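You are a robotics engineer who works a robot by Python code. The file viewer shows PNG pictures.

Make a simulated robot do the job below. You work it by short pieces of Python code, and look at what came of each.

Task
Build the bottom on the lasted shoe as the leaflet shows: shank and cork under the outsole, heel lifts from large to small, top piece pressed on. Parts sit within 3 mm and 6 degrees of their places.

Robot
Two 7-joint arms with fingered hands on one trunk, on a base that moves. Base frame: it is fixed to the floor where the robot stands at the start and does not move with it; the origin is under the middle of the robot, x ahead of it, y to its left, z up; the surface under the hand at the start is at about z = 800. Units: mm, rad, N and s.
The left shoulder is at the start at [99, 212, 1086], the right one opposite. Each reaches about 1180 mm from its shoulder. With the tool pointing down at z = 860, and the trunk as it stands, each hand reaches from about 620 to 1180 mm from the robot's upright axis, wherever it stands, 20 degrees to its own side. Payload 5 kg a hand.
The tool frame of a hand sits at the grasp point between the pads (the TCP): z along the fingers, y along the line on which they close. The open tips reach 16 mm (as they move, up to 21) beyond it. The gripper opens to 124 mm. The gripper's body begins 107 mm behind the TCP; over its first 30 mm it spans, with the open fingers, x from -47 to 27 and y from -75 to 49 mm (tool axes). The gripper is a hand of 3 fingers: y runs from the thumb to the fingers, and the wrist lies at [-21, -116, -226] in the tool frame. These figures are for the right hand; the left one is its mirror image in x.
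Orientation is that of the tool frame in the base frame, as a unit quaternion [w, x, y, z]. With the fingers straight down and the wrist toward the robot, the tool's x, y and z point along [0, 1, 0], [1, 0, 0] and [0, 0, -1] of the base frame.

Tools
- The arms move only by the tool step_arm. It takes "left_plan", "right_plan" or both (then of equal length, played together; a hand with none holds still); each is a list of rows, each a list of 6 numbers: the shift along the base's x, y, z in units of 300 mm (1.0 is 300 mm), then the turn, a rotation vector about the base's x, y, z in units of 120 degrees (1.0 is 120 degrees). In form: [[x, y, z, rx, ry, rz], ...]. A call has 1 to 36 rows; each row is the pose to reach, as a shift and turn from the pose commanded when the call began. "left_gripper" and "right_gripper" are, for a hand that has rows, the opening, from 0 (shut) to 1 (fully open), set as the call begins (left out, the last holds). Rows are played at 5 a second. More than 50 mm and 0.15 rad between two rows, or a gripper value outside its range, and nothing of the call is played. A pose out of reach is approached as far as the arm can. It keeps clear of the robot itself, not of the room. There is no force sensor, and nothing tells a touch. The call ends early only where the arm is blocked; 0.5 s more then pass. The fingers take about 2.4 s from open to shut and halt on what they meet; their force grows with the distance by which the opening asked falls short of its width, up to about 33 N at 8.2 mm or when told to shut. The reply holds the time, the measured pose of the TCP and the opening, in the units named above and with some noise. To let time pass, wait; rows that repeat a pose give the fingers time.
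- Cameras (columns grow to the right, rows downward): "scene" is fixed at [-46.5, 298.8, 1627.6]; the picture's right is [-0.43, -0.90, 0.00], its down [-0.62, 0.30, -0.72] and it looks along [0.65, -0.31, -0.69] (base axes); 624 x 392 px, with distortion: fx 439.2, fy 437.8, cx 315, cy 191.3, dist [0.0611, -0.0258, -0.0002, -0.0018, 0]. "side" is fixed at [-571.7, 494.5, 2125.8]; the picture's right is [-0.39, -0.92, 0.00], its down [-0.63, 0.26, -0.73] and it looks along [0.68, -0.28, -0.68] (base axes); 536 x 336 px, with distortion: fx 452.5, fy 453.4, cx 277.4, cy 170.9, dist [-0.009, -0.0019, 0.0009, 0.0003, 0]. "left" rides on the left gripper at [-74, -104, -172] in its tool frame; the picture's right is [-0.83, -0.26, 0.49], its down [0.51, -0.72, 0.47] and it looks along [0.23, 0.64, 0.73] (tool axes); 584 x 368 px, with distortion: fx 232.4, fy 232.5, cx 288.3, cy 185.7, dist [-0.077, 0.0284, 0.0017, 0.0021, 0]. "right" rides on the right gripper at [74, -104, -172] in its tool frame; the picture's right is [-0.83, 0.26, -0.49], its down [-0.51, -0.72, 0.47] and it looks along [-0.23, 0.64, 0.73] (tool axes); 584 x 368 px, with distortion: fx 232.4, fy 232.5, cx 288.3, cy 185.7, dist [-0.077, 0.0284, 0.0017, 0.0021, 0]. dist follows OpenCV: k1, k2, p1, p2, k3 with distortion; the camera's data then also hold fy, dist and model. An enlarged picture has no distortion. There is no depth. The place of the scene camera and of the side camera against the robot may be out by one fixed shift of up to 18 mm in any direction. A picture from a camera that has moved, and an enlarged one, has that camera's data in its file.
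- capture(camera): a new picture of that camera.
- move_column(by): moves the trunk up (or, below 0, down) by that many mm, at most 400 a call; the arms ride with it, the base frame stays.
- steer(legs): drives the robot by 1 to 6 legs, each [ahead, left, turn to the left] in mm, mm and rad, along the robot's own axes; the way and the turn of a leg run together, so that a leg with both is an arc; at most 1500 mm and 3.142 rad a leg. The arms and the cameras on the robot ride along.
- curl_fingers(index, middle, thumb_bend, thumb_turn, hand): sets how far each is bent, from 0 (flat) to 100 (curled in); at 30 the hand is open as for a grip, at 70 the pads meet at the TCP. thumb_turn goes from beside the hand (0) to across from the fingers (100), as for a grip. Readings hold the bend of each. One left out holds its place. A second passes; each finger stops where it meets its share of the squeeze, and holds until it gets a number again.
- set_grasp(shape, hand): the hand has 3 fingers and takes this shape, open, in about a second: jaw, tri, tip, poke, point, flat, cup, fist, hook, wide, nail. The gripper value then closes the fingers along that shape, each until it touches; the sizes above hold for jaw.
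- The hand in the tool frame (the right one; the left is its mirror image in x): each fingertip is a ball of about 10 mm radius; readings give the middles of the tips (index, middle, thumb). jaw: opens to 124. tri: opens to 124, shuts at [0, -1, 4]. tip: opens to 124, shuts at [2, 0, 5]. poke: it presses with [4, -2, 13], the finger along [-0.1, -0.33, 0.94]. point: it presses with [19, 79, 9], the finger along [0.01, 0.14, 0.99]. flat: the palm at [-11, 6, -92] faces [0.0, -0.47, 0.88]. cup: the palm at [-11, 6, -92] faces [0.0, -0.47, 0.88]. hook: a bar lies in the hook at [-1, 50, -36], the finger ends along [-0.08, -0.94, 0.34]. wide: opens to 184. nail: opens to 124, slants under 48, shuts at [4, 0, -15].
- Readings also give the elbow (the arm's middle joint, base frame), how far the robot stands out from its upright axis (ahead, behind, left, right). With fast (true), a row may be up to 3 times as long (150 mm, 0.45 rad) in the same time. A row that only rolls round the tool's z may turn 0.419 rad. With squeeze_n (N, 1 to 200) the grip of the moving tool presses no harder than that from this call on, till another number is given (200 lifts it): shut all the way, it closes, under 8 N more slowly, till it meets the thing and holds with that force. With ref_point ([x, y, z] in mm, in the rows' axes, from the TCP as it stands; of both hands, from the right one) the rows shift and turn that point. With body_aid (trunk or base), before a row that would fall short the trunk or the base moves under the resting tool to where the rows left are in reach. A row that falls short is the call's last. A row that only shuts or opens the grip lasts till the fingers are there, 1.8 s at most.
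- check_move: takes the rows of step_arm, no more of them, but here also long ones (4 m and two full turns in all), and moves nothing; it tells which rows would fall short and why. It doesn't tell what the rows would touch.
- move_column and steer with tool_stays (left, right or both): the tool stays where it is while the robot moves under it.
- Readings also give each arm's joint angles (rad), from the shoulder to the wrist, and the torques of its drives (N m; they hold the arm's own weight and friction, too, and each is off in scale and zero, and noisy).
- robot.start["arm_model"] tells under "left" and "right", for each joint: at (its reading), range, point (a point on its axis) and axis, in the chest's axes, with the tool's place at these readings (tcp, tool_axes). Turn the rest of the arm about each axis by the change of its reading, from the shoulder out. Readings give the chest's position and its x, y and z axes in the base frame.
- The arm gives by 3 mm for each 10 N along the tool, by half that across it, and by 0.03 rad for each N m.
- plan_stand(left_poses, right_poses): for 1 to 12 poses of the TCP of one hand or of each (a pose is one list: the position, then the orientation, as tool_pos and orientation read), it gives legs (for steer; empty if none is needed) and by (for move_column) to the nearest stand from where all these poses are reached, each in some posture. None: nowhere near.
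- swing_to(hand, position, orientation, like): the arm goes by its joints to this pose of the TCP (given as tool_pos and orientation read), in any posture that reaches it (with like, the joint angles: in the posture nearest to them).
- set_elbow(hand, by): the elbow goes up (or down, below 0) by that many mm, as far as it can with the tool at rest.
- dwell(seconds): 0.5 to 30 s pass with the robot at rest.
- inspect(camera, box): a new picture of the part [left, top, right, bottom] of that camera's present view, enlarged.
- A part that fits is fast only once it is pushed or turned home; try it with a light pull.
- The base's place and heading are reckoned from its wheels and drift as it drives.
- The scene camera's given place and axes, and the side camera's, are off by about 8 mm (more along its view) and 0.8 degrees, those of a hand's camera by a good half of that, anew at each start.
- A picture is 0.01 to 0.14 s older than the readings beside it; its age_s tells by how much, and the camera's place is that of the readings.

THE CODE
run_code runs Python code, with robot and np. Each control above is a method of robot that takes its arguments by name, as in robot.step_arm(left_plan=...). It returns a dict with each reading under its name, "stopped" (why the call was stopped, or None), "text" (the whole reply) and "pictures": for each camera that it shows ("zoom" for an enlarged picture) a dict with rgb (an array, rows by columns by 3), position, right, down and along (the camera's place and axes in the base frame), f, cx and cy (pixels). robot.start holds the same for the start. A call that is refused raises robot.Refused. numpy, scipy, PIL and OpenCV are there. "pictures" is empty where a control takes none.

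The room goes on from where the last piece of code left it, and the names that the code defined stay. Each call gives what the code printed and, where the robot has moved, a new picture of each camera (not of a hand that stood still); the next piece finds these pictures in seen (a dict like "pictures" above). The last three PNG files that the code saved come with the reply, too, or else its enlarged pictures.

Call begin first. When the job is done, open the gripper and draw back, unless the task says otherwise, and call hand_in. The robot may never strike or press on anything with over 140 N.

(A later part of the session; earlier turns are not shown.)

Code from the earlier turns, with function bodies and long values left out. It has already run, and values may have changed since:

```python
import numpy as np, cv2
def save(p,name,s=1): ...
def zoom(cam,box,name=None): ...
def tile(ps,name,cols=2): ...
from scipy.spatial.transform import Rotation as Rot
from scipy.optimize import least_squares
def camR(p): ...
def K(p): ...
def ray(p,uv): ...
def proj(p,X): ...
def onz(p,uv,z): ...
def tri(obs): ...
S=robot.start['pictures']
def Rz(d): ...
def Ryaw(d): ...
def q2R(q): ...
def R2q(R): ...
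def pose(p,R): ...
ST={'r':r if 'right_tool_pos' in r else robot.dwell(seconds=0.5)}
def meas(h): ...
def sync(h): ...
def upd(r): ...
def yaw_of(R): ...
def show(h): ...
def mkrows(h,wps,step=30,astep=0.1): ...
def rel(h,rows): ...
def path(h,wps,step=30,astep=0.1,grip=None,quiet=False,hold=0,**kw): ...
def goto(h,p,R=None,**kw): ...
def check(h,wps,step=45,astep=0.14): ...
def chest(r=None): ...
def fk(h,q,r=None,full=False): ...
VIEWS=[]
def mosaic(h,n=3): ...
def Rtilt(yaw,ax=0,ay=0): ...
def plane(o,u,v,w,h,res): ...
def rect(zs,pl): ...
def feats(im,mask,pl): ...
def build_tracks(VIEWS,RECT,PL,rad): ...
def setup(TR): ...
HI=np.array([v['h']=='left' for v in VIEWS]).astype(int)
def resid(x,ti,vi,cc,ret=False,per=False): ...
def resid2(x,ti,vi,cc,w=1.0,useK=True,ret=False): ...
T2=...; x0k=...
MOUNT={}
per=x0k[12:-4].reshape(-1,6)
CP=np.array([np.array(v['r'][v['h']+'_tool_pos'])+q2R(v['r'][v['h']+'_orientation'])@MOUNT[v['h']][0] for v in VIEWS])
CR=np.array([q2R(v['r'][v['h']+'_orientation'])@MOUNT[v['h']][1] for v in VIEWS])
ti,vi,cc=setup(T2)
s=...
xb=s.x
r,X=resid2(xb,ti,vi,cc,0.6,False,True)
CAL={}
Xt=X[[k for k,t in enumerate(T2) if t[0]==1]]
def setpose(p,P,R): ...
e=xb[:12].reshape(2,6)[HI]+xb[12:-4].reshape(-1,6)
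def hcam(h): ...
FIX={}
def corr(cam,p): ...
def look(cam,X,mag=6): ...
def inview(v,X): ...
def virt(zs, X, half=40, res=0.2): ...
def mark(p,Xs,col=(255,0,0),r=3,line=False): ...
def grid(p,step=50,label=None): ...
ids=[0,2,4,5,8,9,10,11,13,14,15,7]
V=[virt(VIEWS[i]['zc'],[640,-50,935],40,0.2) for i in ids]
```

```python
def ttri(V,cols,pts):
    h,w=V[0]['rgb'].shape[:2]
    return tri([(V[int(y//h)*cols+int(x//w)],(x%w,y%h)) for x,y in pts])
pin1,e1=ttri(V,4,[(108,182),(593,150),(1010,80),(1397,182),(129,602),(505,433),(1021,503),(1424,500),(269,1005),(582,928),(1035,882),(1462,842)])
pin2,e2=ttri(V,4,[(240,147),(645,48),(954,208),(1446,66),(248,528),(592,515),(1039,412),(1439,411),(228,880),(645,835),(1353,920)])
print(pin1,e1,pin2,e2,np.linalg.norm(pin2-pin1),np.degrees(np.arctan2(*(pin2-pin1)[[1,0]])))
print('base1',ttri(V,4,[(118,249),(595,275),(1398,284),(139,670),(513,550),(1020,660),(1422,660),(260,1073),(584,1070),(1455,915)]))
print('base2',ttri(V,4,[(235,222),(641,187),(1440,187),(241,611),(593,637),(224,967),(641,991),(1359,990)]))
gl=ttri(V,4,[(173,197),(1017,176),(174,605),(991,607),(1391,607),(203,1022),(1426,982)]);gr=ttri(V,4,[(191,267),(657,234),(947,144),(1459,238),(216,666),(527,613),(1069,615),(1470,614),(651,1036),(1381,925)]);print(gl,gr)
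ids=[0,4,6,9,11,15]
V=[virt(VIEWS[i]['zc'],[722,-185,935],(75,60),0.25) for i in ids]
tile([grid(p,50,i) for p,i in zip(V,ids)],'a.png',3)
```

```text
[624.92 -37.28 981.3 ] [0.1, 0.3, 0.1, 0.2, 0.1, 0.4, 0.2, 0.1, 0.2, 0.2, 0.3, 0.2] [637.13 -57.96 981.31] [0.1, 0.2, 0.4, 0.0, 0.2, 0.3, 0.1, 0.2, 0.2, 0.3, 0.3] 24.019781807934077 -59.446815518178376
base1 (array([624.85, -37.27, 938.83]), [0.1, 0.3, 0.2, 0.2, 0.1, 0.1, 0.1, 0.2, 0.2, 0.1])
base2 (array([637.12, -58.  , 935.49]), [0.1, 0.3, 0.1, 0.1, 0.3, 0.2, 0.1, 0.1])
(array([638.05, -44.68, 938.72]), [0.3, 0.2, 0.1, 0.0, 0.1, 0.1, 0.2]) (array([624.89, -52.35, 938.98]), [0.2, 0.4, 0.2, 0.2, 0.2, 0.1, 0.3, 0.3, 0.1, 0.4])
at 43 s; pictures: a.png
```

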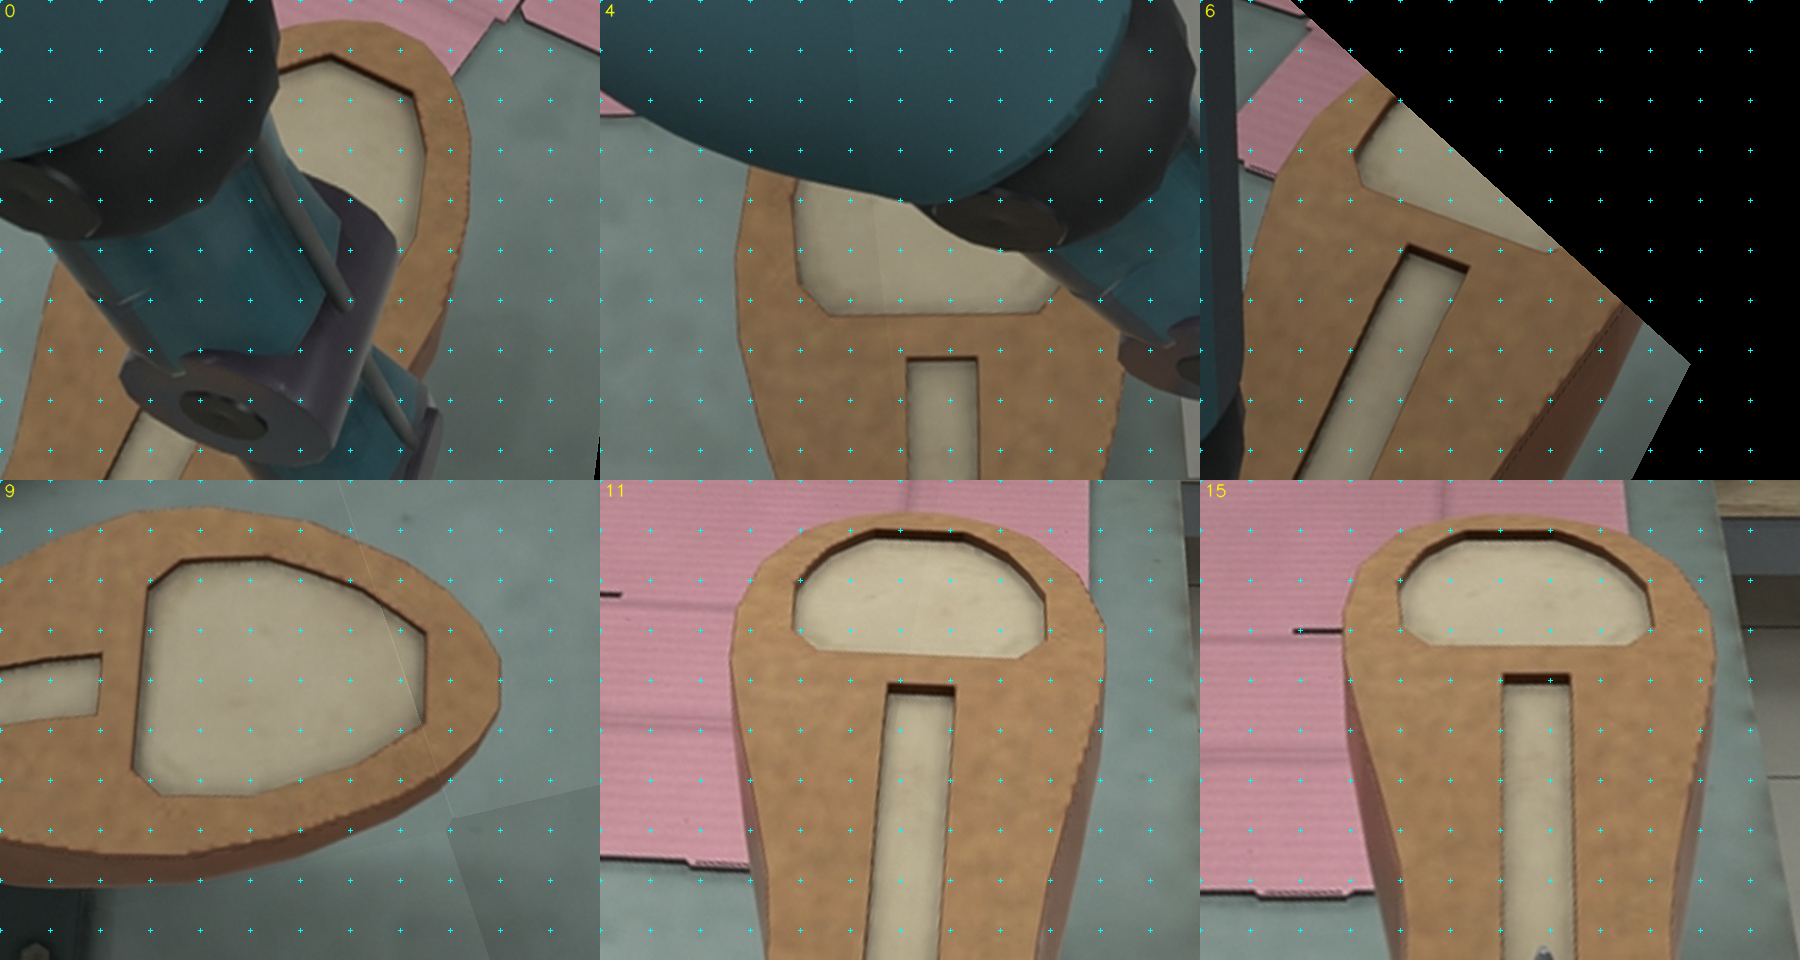

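```python
TH=-59.45
SA=Rz(TH); SO=np.array([624.9,-37.3,0])
def toS(X): return (np.array(X)-SO)@SA
def frS(X): return np.array(X,float)@SA.T+SO
o={}
o['gfl']=ttri(V,3,[(906,356),(1408,243),(102,652),(888,682),(1504,673)])
o['gfr']=ttri(V,3,[(978,355),(1470,266),(98,714),(956,686),(1571,674)])
o['rbl']=ttri(V,3,[(831,317),(1364,187),(147,587),(817,650),(1427,645)])
o['rbr']=ttri(V,3,[(1039,313),(1548,252),(132,769),(1019,657),(1629,645)])
o['rl2']=ttri(V,3,[(797,284),(1353,155),(182,558),(791,630),(1399,624)])
o['rr2']=ttri(V,3,[(161,795),(1047,639),(1655,626)])
o['rfl']=ttri(V,3,[(331,54),(427,632),(875,528),(1466,530)])
o['rfr']=ttri(V,3,[(414,92),(425,722),(965,532),(1561,530)])
for k,(X_,e_) in o.items(): print(k,X_,toS(X_),e_)
print(toS(gl[0]),toS(gr[0]))
ids=[0,1,2,3,6,8,10,12]
V=[virt(VIEWS[i]['zc'],[612,245,835],(80,55),0.25) for i in ids]
tile([grid(p,50,i) for p,i in zip(V,ids)],'a.png',3)
ids2=[0,2,3,4,6,10,12,13]
V2=[virt(VIEWS[i]['zc'],[688,118,822],50,0.25) for i in ids2]
tile([grid(p,50,i) for p,i in zip(V2,ids2)],'b.png',4)
```

```text
gfl [ 698.39 -146.87  975.5 ] [131.72   7.59 975.5 ] [0.4, 0.1, 0.3, 0.1, 0.1]
gfr [ 685.56 -154.77  975.14] [132.    -7.46 975.14] [0.3, 0.3, 0.2, 0.2, 0.0]
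rbl [ 717.18 -146.22  977.17] [140.7   24.11 977.17] [0.4, 0.3, 0.7, 0.3, 0.9]
rbr [ 678.5  -169.33  977.5 ] [140.95 -20.95 977.5 ] [0.1, 0.3, 0.2, 0.0, 0.2]
rl2 [ 727.01 -149.03  977.96] [148.12  31.15 977.96] [0.2, 0.3, 0.3, 0.3, 0.8]
rr2 [ 676.76 -178.37  978.34] [147.85 -27.04 978.34] [0.1, 0.1, 0.1]
rfl [ 743.99 -205.52  973.26] [205.4   17.05 973.26] [0.2, 0.1, 0.1, 0.2]
rfr [ 724.19 -217.04  973.53] [205.26  -5.85 973.53] [0.2, 0.4, 0.4, 0.9]
[ 13.04   7.57 938.72] [ 12.95  -7.65 938.98]
at 43 s; pictures: a.png, b.png
```

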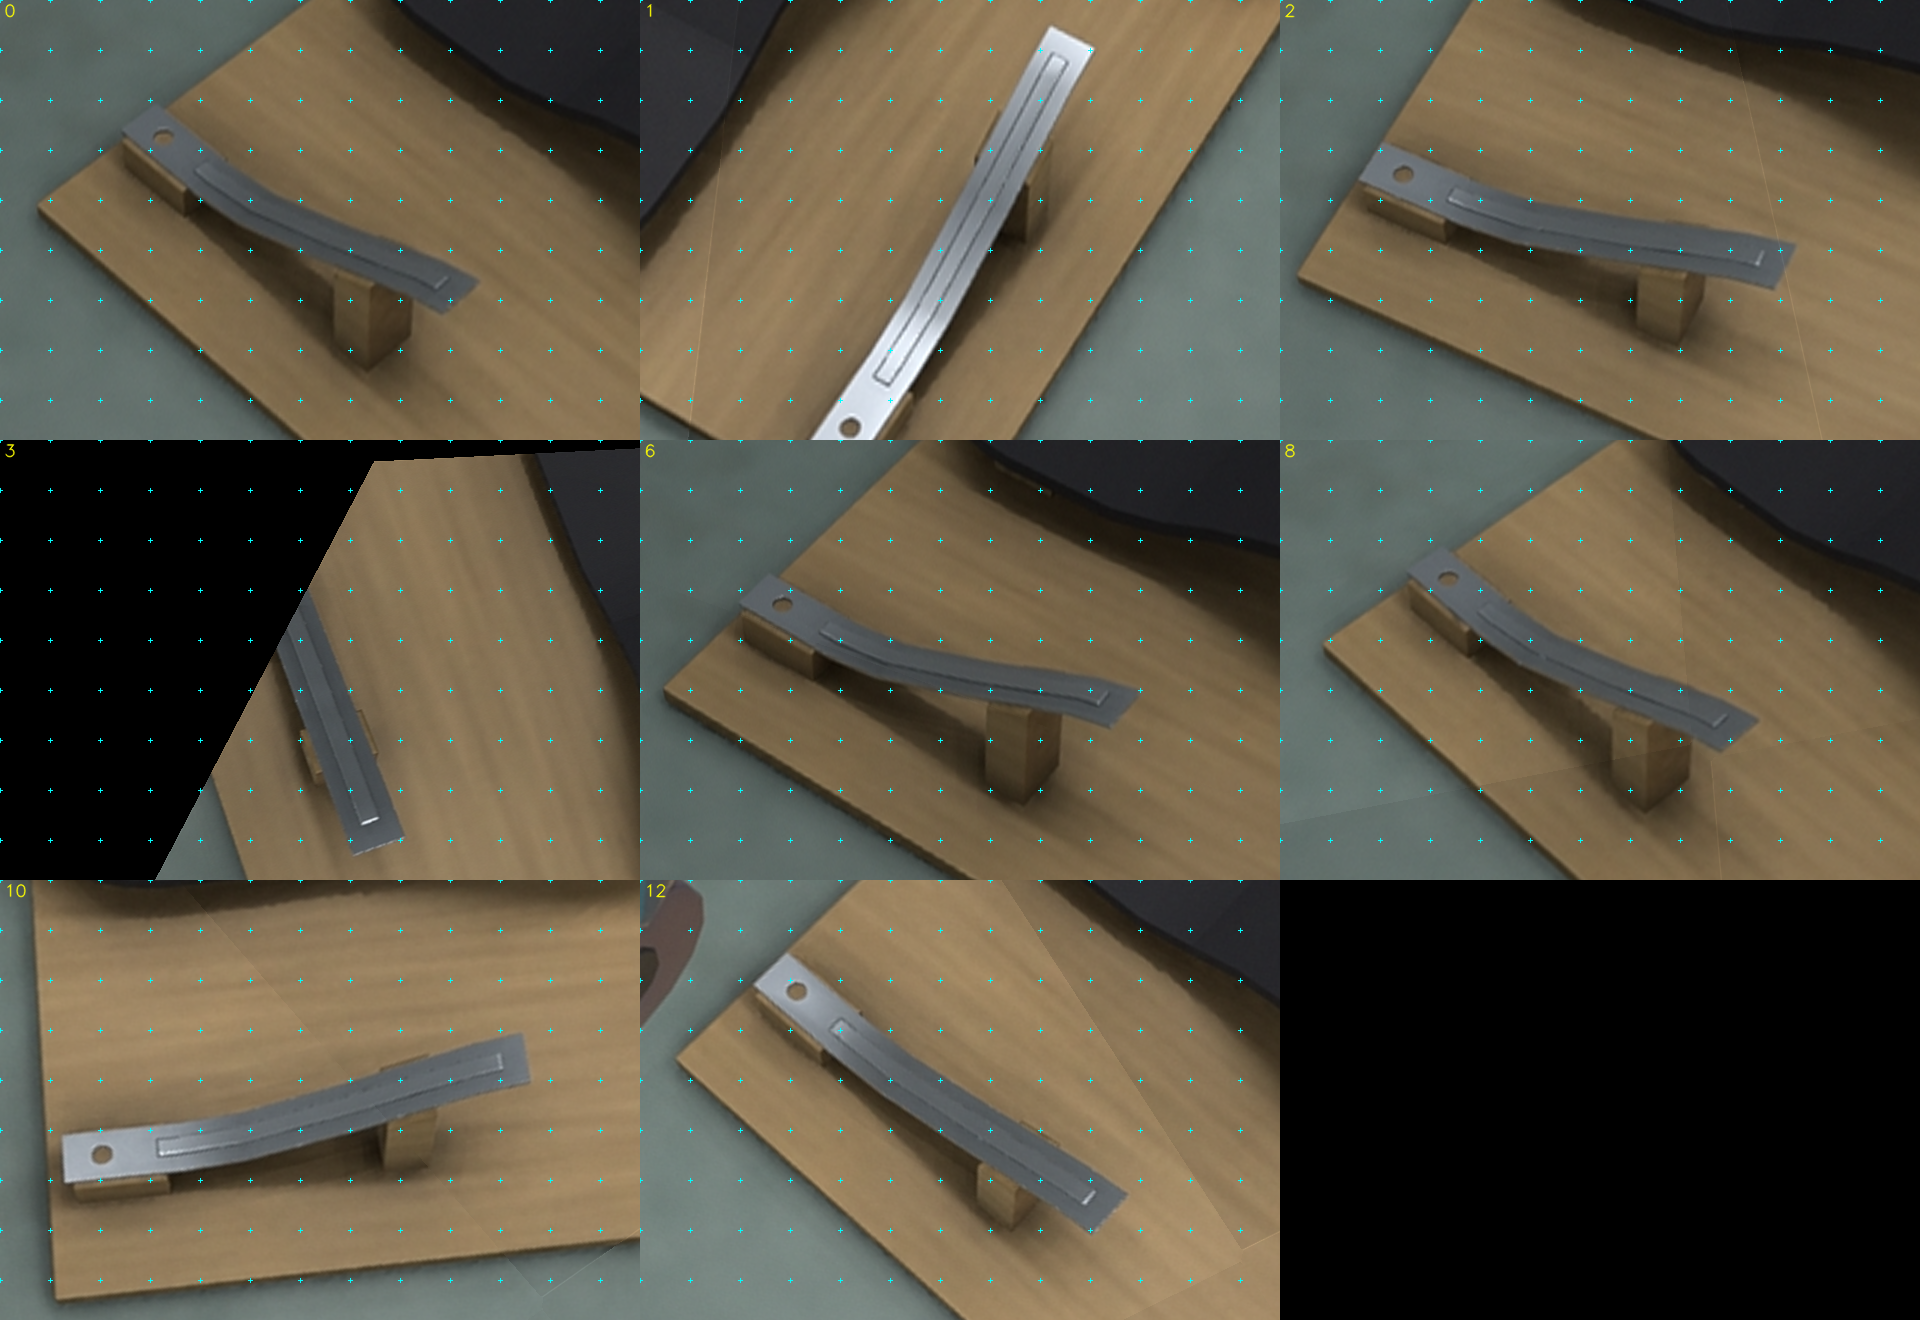

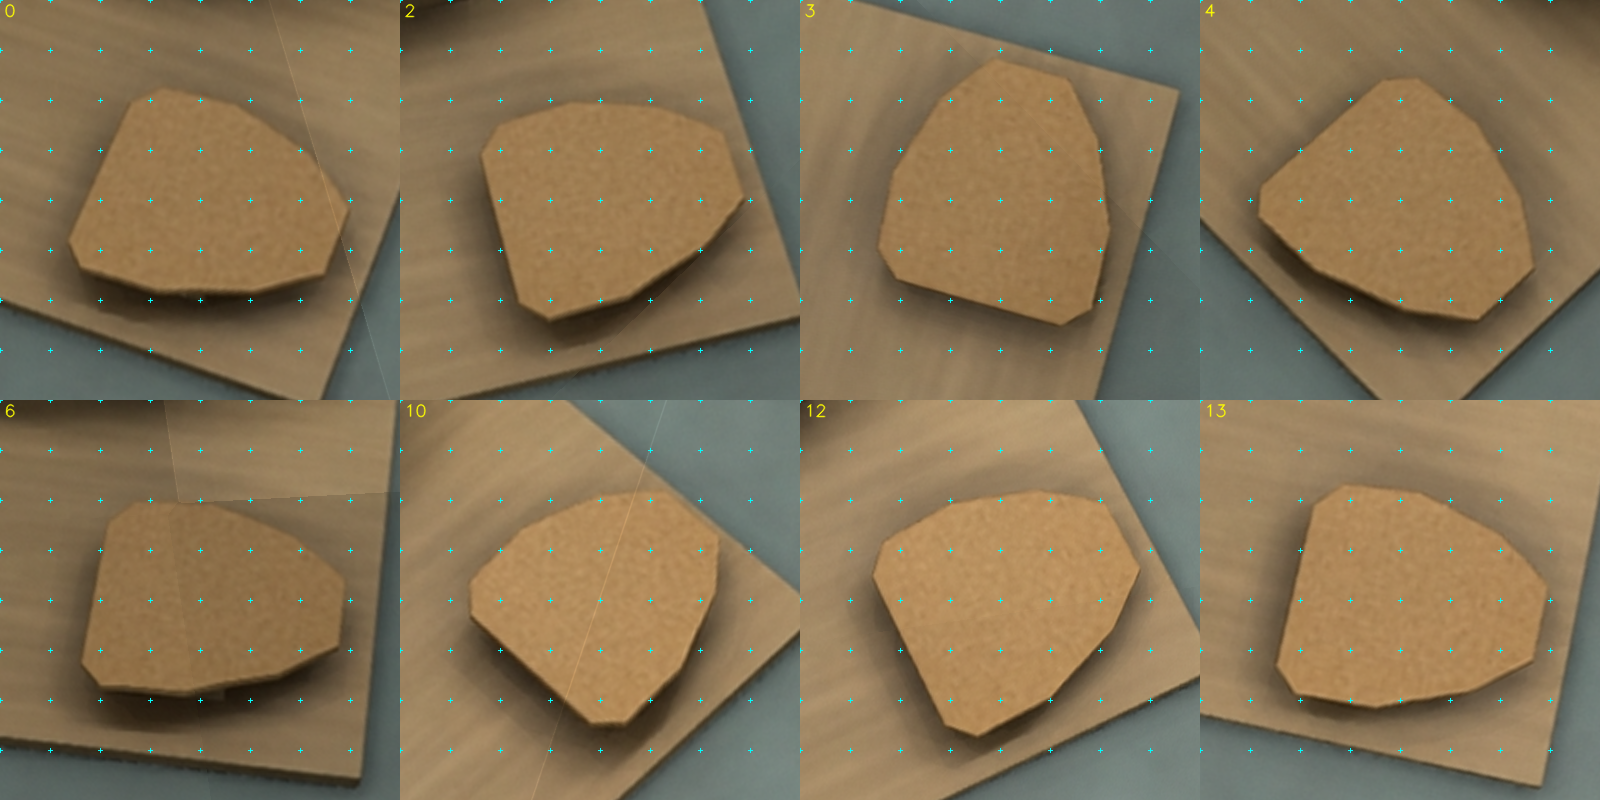

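```python
sh={}
sh['hole']=ttri(V,3,[(164,136),(850,427),(1403,173),(782,603),(1448,578),(102,1154),(796,991)])
sh['br']=ttri(V,3,[(121,131),(1358,180),(738,603),(1407,574),(64,1183),(753,985)])
sh['bl']=ttri(V,3,[(158,105),(1383,142),(771,573),(1446,547),(62,1136),(790,954)])
sh['fr']=ttri(V,3,[(443,313),(1095,47),(1775,289),(354,854),(1112,726),(1723,751),(530,1082),(1095,1231)])
sh['fl']=ttri(V,3,[(479,281),(1051,26),(1796,243),(403,837),(1139,688),(1759,720),(521,1034),(1127,1194)])
sh['boardc']=ttri(V,3,[(38,205),(1297,274),(664,688),(1323,646),(56,1298),(676,1056)])
sh['blk_bot']=ttri(V,3,[(369,371),(1678,346),(1022,804),(1646,812),(429,1166),(1012,1231)])
sh['blk_bot_rear']=ttri(V,3,[(334,339),(1636,327),(985,780),(1612,781),(386,1169),(977,1199)])
sh['rblk_bot']=ttri(V,3,[(187,217),(1448,241),(816,681),(1472,656),(170,1194),(824,1065)])
for k,(X_,e_) in sh.items(): print(k,X_,toS(X_),e_)
ck={}
ck['bl']=ttri(V2,4,[(131,101),(481,153),(896,277),(1261,186),(107,523),(470,613),(873,575),(1314,505)])
ck['br']=ttri(V2,4,[(68,240),(520,303),(1061,324),(81,661),(592,721),(946,725),(1276,664)])
ck['r2']=ttri(V2,4,[(80,266),(549,318),(1093,308),(99,684),(625,721),(977,735),(1295,691)])
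ck['l2']=ttri(V2,4,[(162,88),(499,125),(878,246),(135,502),(470,581),(883,542),(1345,485)])
ck['fl']=ttri(V2,4,[(349,210),(722,131),(998,58),(344,580),(668,492),(1104,501),(1547,586)])
ck['fr']=ttri(V2,4,[(324,273),(744,196),(1071,78),(339,645),(720,540),(1140,567),(1532,660)])
ck['r3']=ttri(V2,4,[(157,289),(629,295),(1110,230),(189,690),(683,665),(1057,692),(1375,707)])
ck['l3']=ttri(V2,4,[(236,104),(570,102),(892,173),(210,504),(520,530),(951,503),(1420,492)])
for k,(X_,e_) in ck.items(): print(k,X_,toS(X_),e_)
ids=[0,1,2,6,10,12]
V=[virt(VIEWS[i]['zc'],[750,235,840],(150,100),0.4) for i in ids]
def gam(p,g=0.55):
    q=dict(p);q['rgb']=(255*(p['rgb']/255.)**g).astype(np.uint8);return q
tile([grid(gam(p),50,i) for p,i in zip(V,ids)],'a.png',2)
```

```text
hole [580.97 292.13 820.43] [-306.03  129.62  820.43] [0.3, 0.1, 0.1, 0.2, 0.1, 0.1, 0.2]
br [570.5  297.84 818.73] [-316.27  123.5   818.73] [0.2, 0.1, 0.5, 0.4, 0.2, 0.1]
bl [582.02 304.1  819.02] [-315.81  136.61  819.02] [0.2, 0.3, 0.5, 0.5, 0.6, 0.6]
fr [629.7  197.86 855.53] [-200.08  123.67  855.53] [0.2, 0.5, 0.3, 0.4, 0.1, 0.3, 0.4, 0.7]
fl [640.11 204.35 856.11] [-200.38  135.93  856.11] [0.4, 0.2, 0.4, 0.1, 0.6, 0.4, 0.3, 0.1]
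boardc [545.26 289.39 805.07] [-321.82   97.47  805.07] [0.1, 0.1, 0.3, 0.5, 0.2, 0.4]
blk_bot [617.11 215.97 807.16] [-222.08  122.02  807.16] [0.3, 0.2, 0.6, 0.2, 0.2, 0.2]
blk_bot_rear [610.75 225.87 809.06] [-233.83  121.58  809.06] [0.2, 0.4, 0.2, 0.0, 0.4, 0.5]
rblk_bot [583.06 274.96 806.45] [-290.18  122.68  806.45] [0.2, 0.5, 0.2, 0.7, 0.9, 0.3]
bl [682.52 145.08 836.07] [-127.78  142.32  836.07] [4.7, 3.4, 9.0, 33.9, 2.0, 6.4, 6.2, 6.5]
br [654.77 128.61 824.72] [-127.7   110.05  824.72] [0.2, 0.3, 0.1, 0.2, 0.1, 0.2, 0.4]
r2 [652.57 120.68 825.39] [-121.98  104.13  825.39] [0.1, 0.3, 0.4, 0.4, 0.2, 0.1, 0.6]
l2 [699.9  148.31 824.67] [-121.72  158.93  824.67] [0.1, 0.2, 0.1, 0.2, 0.2, 0.1, 0.3]
fl [715.68  93.32 821.25] [-66.35 144.57 821.25] [0.4, 0.5, 0.5, 0.2, 0.7, 0.9, 0.3]
fr [699.27  83.52 820.75] [-66.25 125.45 820.75] [0.3, 0.5, 0.7, 0.3, 1.1, 0.6, 0.2]
r3 [663.73 103.32 825.81] [-101.36  104.91  825.81] [0.7, 0.4, 0.7, 0.8, 0.3, 1.6, 0.4]
l3 [711.44 132.88 824.54] [-102.57  161.02  824.54] [0.2, 0.1, 0.5, 0.2, 0.1, 0.6, 0.1]
at 43 s; pictures: a.png
```

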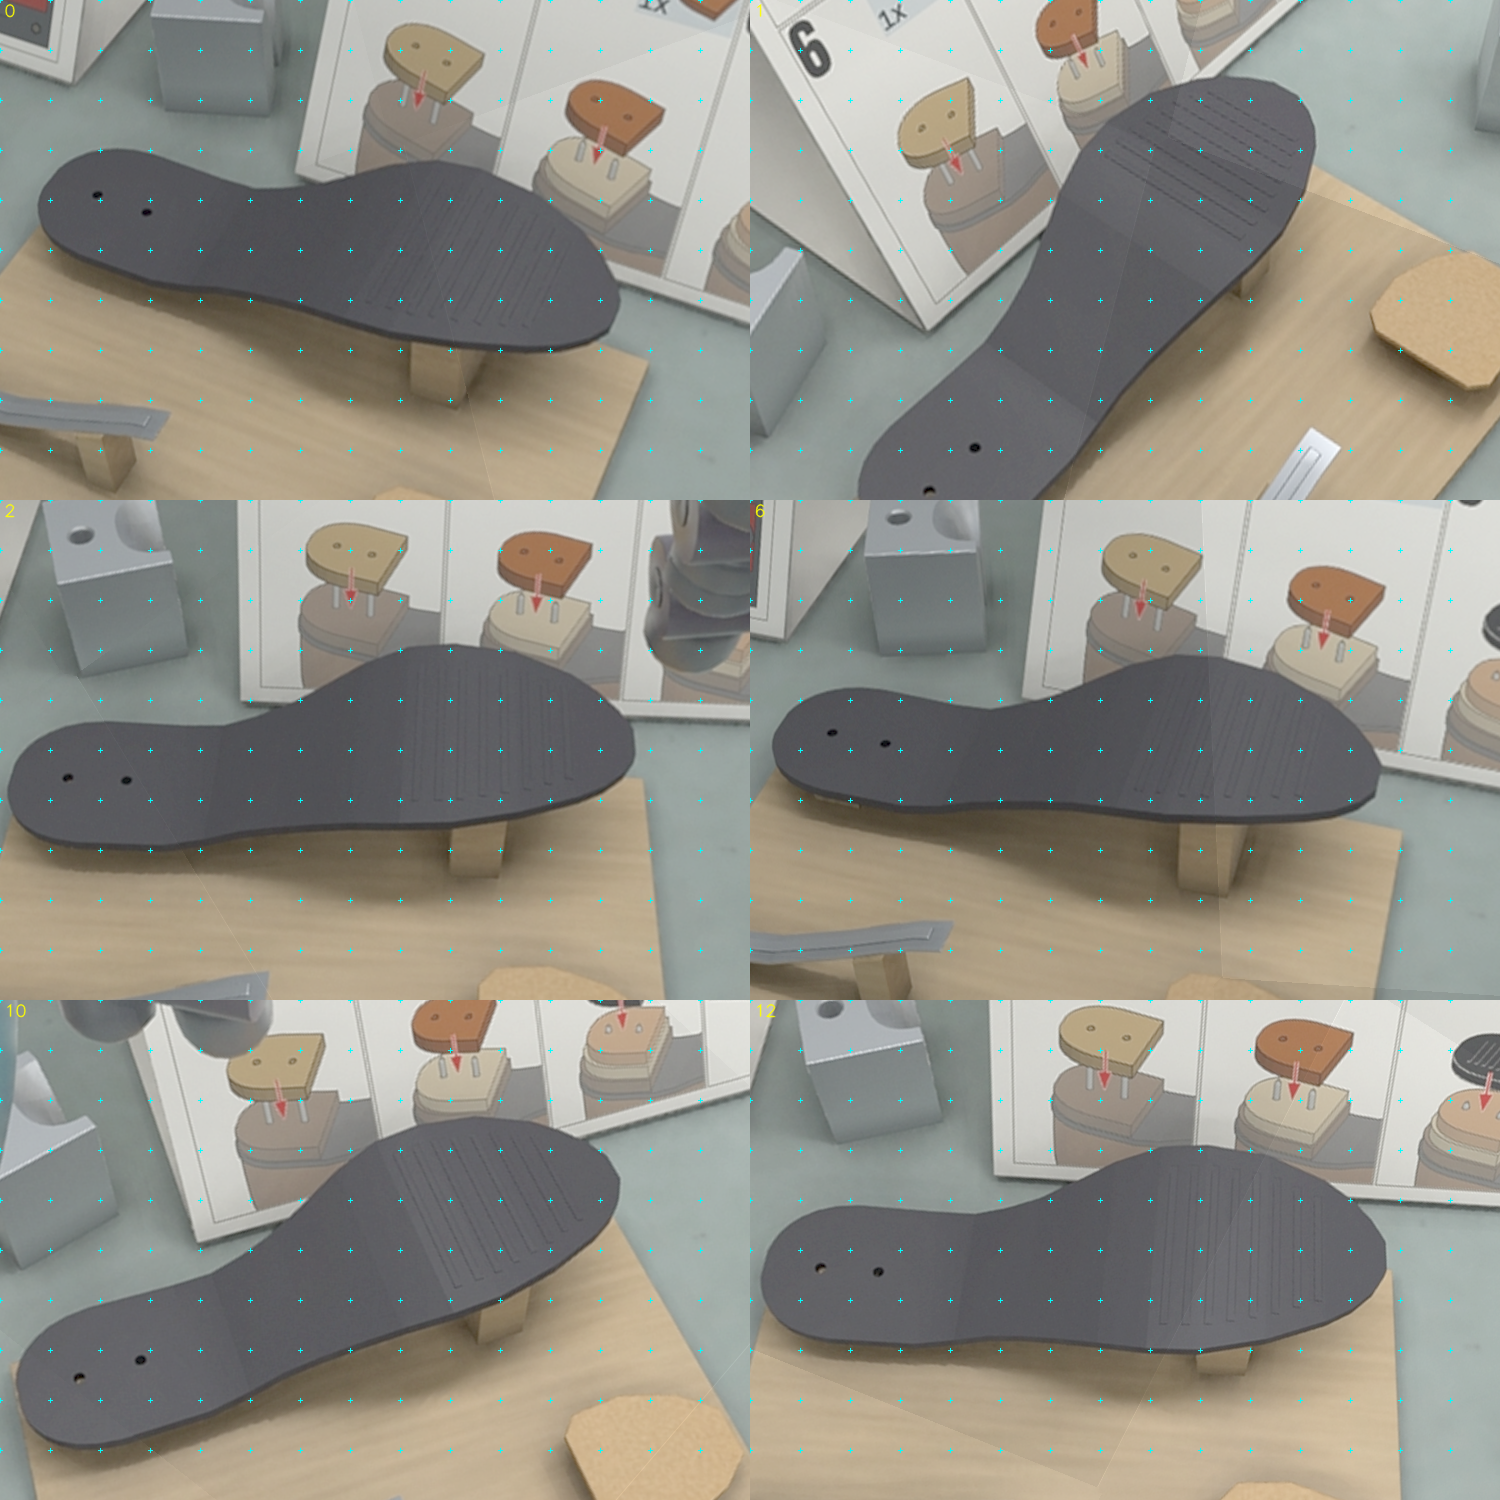

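```python
so={}
so['h1']=ttri(V,2,[(98,195),(930,491),(68,777),(832,733),(79,1378),(821,1268)])
so['h2']=ttri(V,2,[(147,212),(975,448),(126,780),(885,744),(141,1360),(878,1272)])
for k,(X_,e_) in so.items(): print(k,X_,toS(X_),e_)
YS=TH+90
def Rax(ax,d): 
    ax=np.array(ax,float);return Rot.from_rotvec(ax/np.linalg.norm(ax)*np.radians(d)).as_matrix()
c=check('left',[([640,230,1010],Ryaw(-55))])
if 'every row' in c['text']: goto('left',[640,230,1010],Ryaw(-55))
c=check('right',[([660,-100,1090],Ryaw(YS))])
if 'every row' in c['text']: goto('right',[660,-100,1090],Ryaw(YS))
def grip(h,mm,n=None,hold=1,quiet=False):
    kw={} if n is None else dict(squeeze_n=n)
    r=upd(robot.step_arm(**{h+'_plan':[[0]*6]*hold,h+'_gripper':float(np.clip(mm/124,0,1))},**kw))
    if not quiet: print('opening',r[h+'_opening'],'tips',r[h+'_fingertips'],'bend',r[h+'_bend'],r['stopped'])
    return r
ims=[]
for shape,ops in (('jaw',(70,55,13)),('nail',(55,25,13))):
    upd(robot.set_grasp(shape=shape,hand='right'))
    for o_ in ops:
        grip('right',o_); upd(robot.dwell(seconds=1)); print(shape,o_,ST['r']['right_opening'],ST['r']['right_fingertips'],ST['r']['right_bend'])
        P,R=meas('right'); z=look('left',P+[0,0,15],3.5)
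        ims.append(grid(virt([z],P+[0,0,15],(60,50),0.2),1000,f'{shape} {o_}'))
tile(ims,'a.png',3)
```

```text
h1 [677.01 335.94 827.51] [-294.94  234.59  827.51] [0.2, 0.3, 0.3, 0.1, 0.2, 0.2]
h2 [689.17 315.45 827.48] [-271.12  234.65  827.48] [0.3, 0.3, 0.2, 0.2, 0.2, 0.0]
every row is in reach
left fingertips at the last pose, as now bent (base frame): [[674.0, 167.0, 1006.0], [694.0, 181.0, 1005.0], [599.0, 289.0, 1008.0]]
left pos [ 640.4  229.4 1009.8] yaw -55.1 z [-0. -0. -1.] open 123.7 err [ 0.4 -0.6 -0.2] q [-0.21  1.97  1.04  2.08  1.98 -0.95 -0.16] elb [270.5, 641.5, 1220.6] stop None
every row is in reach
right fingertips at the last pose, as now bent (base frame): [[716.0, -57.0, 1086.0], [730.0, -78.0, 1085.0], [597.0, -137.0, 1088.0]]
right pos [ 659.2 -100.6 1090.5] yaw 30.4 z [ 0. -0. -1.] open 123.7 err [-0.8 -0.6  0.5] q [ 2.43  0.9  -1.3   2.09 -1.64  1.39 -2.44] elb [412.7, -565.2, 1167.7] stop None
opening 69.2 tips [[8.4, 45.1, 5.1], [-14.9, 44.6, 5.6], [0.2, -44.5, 3.7]] bend [47.0, 48.0, 48.0, 100.0] None
jaw 70 69.3 [[8.4, 45.1, 5.1], [-15.2, 45.3, 5.1], [-0.2, -45.8, 4.3]] [47.0, 48.0, 48.0, 100.0]
opening 55.8 tips [[7.6, 37.5, 5.5], [-16.2, 37.3, 5.3], [0.2, -38.1, 3.4]] bend [52.0, 52.0, 52.0, 100.0] None
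jaw 55 55.3 [[7.6, 37.5, 5.5], [-15.8, 37.2, 4.2], [0.2, -38.1, 3.4]] [52.0, 53.0, 52.0, 100.0]
opening 11.0 tips [[7.9, 15.0, 4.5], [-15.7, 15.1, 5.0], [-0.2, -15.6, 2.0]] bend [67.0, 66.0, 66.0, 100.0] None
jaw 13 13.0 [[8.5, 16.1, 5.0], [-15.7, 15.1, 5.0], [0.4, -16.7, 3.1]] [66.0, 66.0, 66.0, 100.0]
opening 55.1 tips [[1.7, 37.1, -9.4], [-13.5, -4.4, -55.7], [2.0, -38.2, -9.5]] bend [58.0, 93.0, 43.0, 100.0] None
nail 55 54.8 [[1.7, 37.1, -9.4], [-13.5, -4.4, -55.7], [2.0, -38.2, -9.5]] [58.0, 93.0, 43.0, 100.0]
opening 25.1 tips [[5.4, 21.4, -13.6], [-12.3, -4.3, -56.1], [3.0, -23.3, -15.9]] bend [72.0, 93.0, 50.0, 100.0] None
nail 25 25.3 [[5.5, 22.6, -13.8], [-13.4, -4.4, -55.4], [3.0, -23.3, -15.9]] [72.0, 93.0, 50.0, 100.0]
opening 12.4 tips [[4.8, 15.7, -13.7], [-13.0, -3.6, -57.5], [3.4, -17.8, -17.3]] bend [73.0, 93.0, 50.0, 100.0] None
nail 13 12.5 [[5.0, 17.5, -14.0], [-13.0, -3.6, -57.5], [3.4, -17.8, -17.3]] [73.0, 93.0, 50.0, 100.0]
at 65 s; pictures: scene, right, left, side, a.png
```

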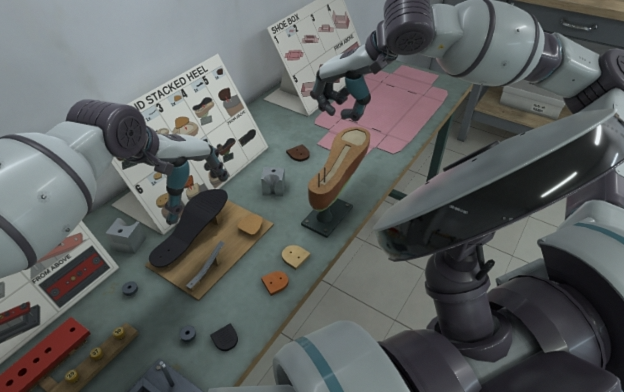

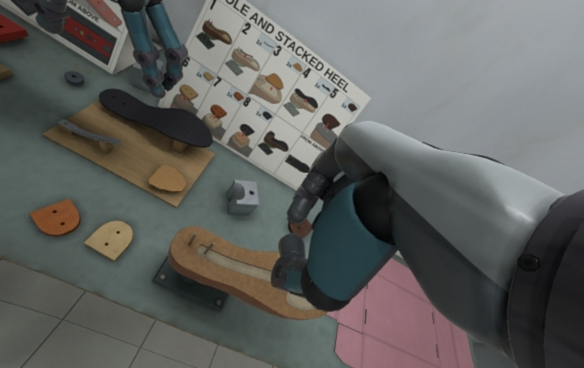

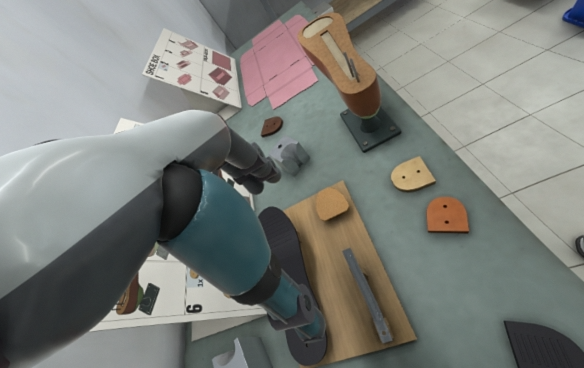

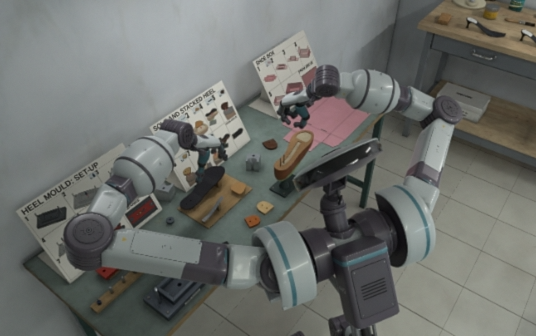

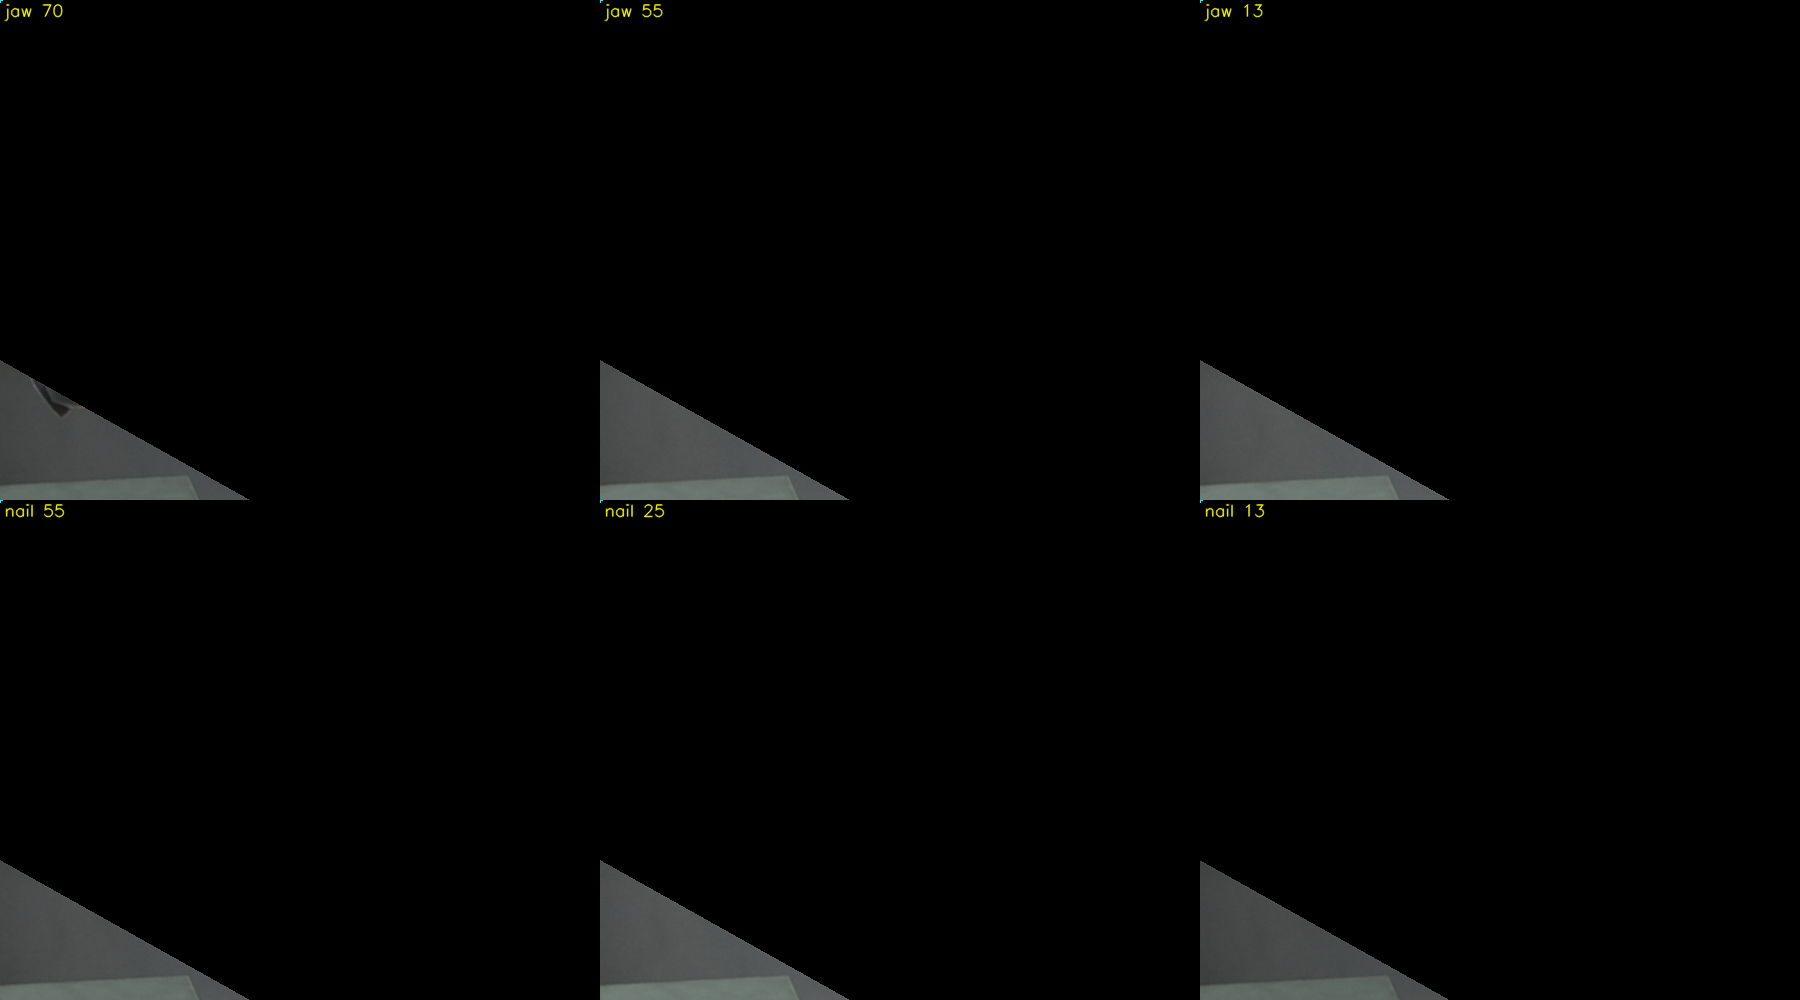

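```python
def campose(h,P,R): return setpose(S[h],np.array(P)+R@CAL[h][0],R@CAL[h][1])
for p,R in [([660,190,1030],Rtilt(-55,-30,0))]:
    cp=campose('left',p,R);print(cp['position'],proj(cp,[[660,-100,1090],[631,-48,980],[631,-48,940]]))
    c=check('left',[(p,R)])
    if 'every row' in c['text']:
        goto('left',p,R)
        ims=[]
        for shape,ops in (('jaw',(70,55,13)),('nail',(55,25,13))):
            upd(robot.set_grasp(shape=shape,hand='right'))
            for o_ in ops:
                grip('right',o_,quiet=True); upd(robot.dwell(seconds=0.5)); print(shape,o_,ST['r']['right_opening'],ST['r']['right_fingertips'],ST['r']['right_bend'])
                P,R=meas('right'); z=look('left',P+[0,0,15],3)
                vv=virt([z],P+[0,0,15],(60,50),0.2)
                vv=mark(vv,P+np.array(ST['r']['right_fingertips'])@R.T,r=50)
                ims.append(grid(vv,1000,f'{shape} {o_}'))
        tile(ims,'a.png',3)
```

```text
[ 502.01  286.95 1123.01] [[350.66  72.37]
 [391.39 138.49]
 [402.02 159.65]]
every row is in reach
left fingertips at the last pose, as now bent (base frame): [[689.0, 133.0, 1062.0], [711.0, 146.0, 1062.0], [625.0, 240.0, 993.0]]
left pos [ 660.   190.4 1029.9] yaw -55.2 z [ 0.29 -0.41 -0.86] open 123.7 err [ 0.   0.4 -0.1] q [-0.35  1.8   1.11  2.18  2.07 -0.45 -0.36] elb [224.3, 669.0, 1151.0] stop None
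jaw 70 69.5 [[9.0, 44.4, 4.7], [-15.4, 44.9, 5.3], [0.2, -46.8, 3.1]] [47.0, 47.0, 48.0, 100.0]
jaw 55 55.9 [[8.9, 36.6, 5.0], [-16.3, 36.5, 5.0], [-0.7, -38.0, 2.6]] [52.0, 52.0, 51.0, 100.0]
jaw 13 11.1 [[8.3, 15.1, 5.3], [-15.1, 16.4, 4.3], [0.3, -16.7, 3.7]] [66.0, 66.0, 66.0, 100.0]
nail 55 54.8 [[2.3, 36.9, -9.0], [-13.7, -3.9, -57.3], [2.1, -38.1, -10.5]] [58.0, 93.0, 43.0, 100.0]
nail 25 24.7 [[4.8, 23.4, -14.1], [-13.7, -3.9, -57.3], [3.0, -22.4, -16.7]] [72.0, 93.0, 50.0, 100.0]
nail 13 13.3 [[4.5, 17.0, -15.5], [-13.7, -3.9, -57.3], [3.0, -16.6, -17.4]] [73.0, 93.0, 50.0, 100.0]
at 80 s; pictures: scene, left, side, a.png
```

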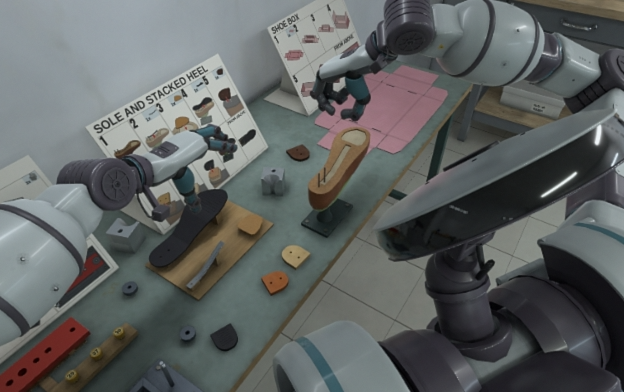

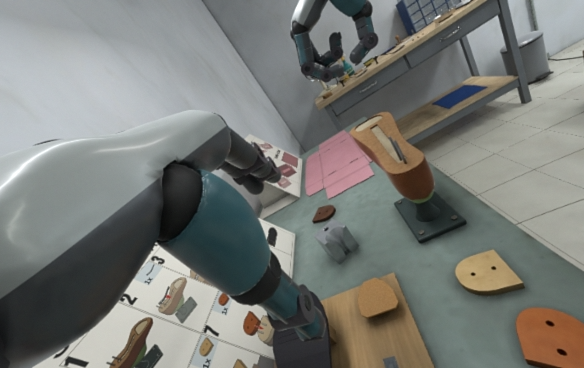

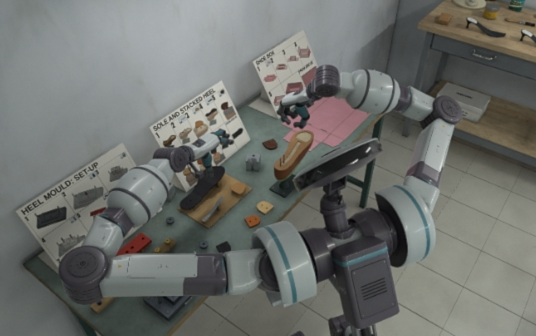

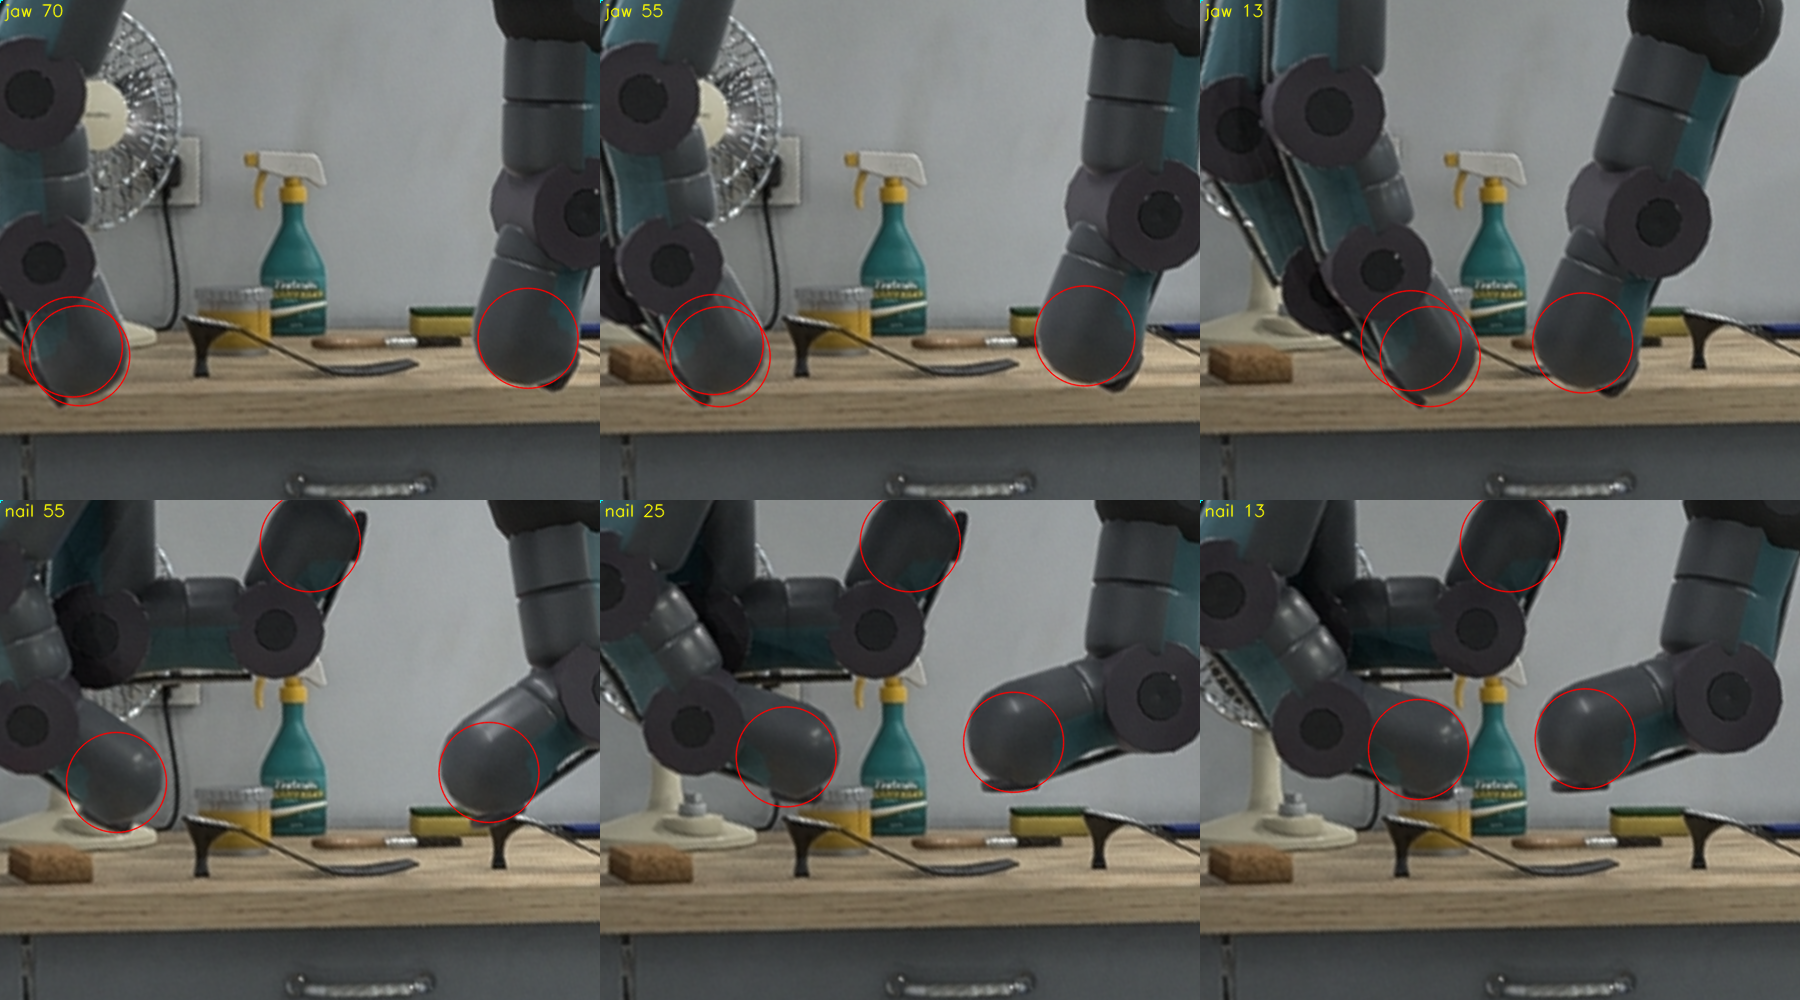

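```python
def sideview(zs,yS,s0,s1,z0,z1,res=0.15,step=10):
    pl=plane(frS([s0,yS,z1]),SA[:,0],[0,0,-1],s1-s0,z1-z0,res); im,_=rect(zs,pl); im=np.ascontiguousarray(im)
    for s in np.arange(np.ceil(s0/step)*step,s1,step):
        cv2.putText(im,'%d'%s,(int((s-s0)/res)-12,14),0,0.42,(255,255,0),1,cv2.LINE_AA)
        for z in np.arange(np.ceil(z0/step)*step,z1,step): cv2.drawMarker(im,(int((s-s0)/res),int((z1-z)/res)),(0,255,255),cv2.MARKER_CROSS,7,1)
    for z in np.arange(np.ceil(z0/step)*step,z1,step): cv2.putText(im,'%d'%z,(2,int((z1-z)/res)+4),0,0.42,(255,255,0),1,cv2.LINE_AA)
    return im
tile([sideview(VIEWS[6]['zc'],123.5,-330,-190,800,870),sideview(VIEWS[12]['zc'],123.5,-330,-190,800,870),sideview(VIEWS[9]['zc'],-7.5,0,140,920,990),sideview(VIEWS[6]['zc'],-7.5,0,140,920,990)],'a.png',2)
```

```text
at 80 s; pictures: a.png
```

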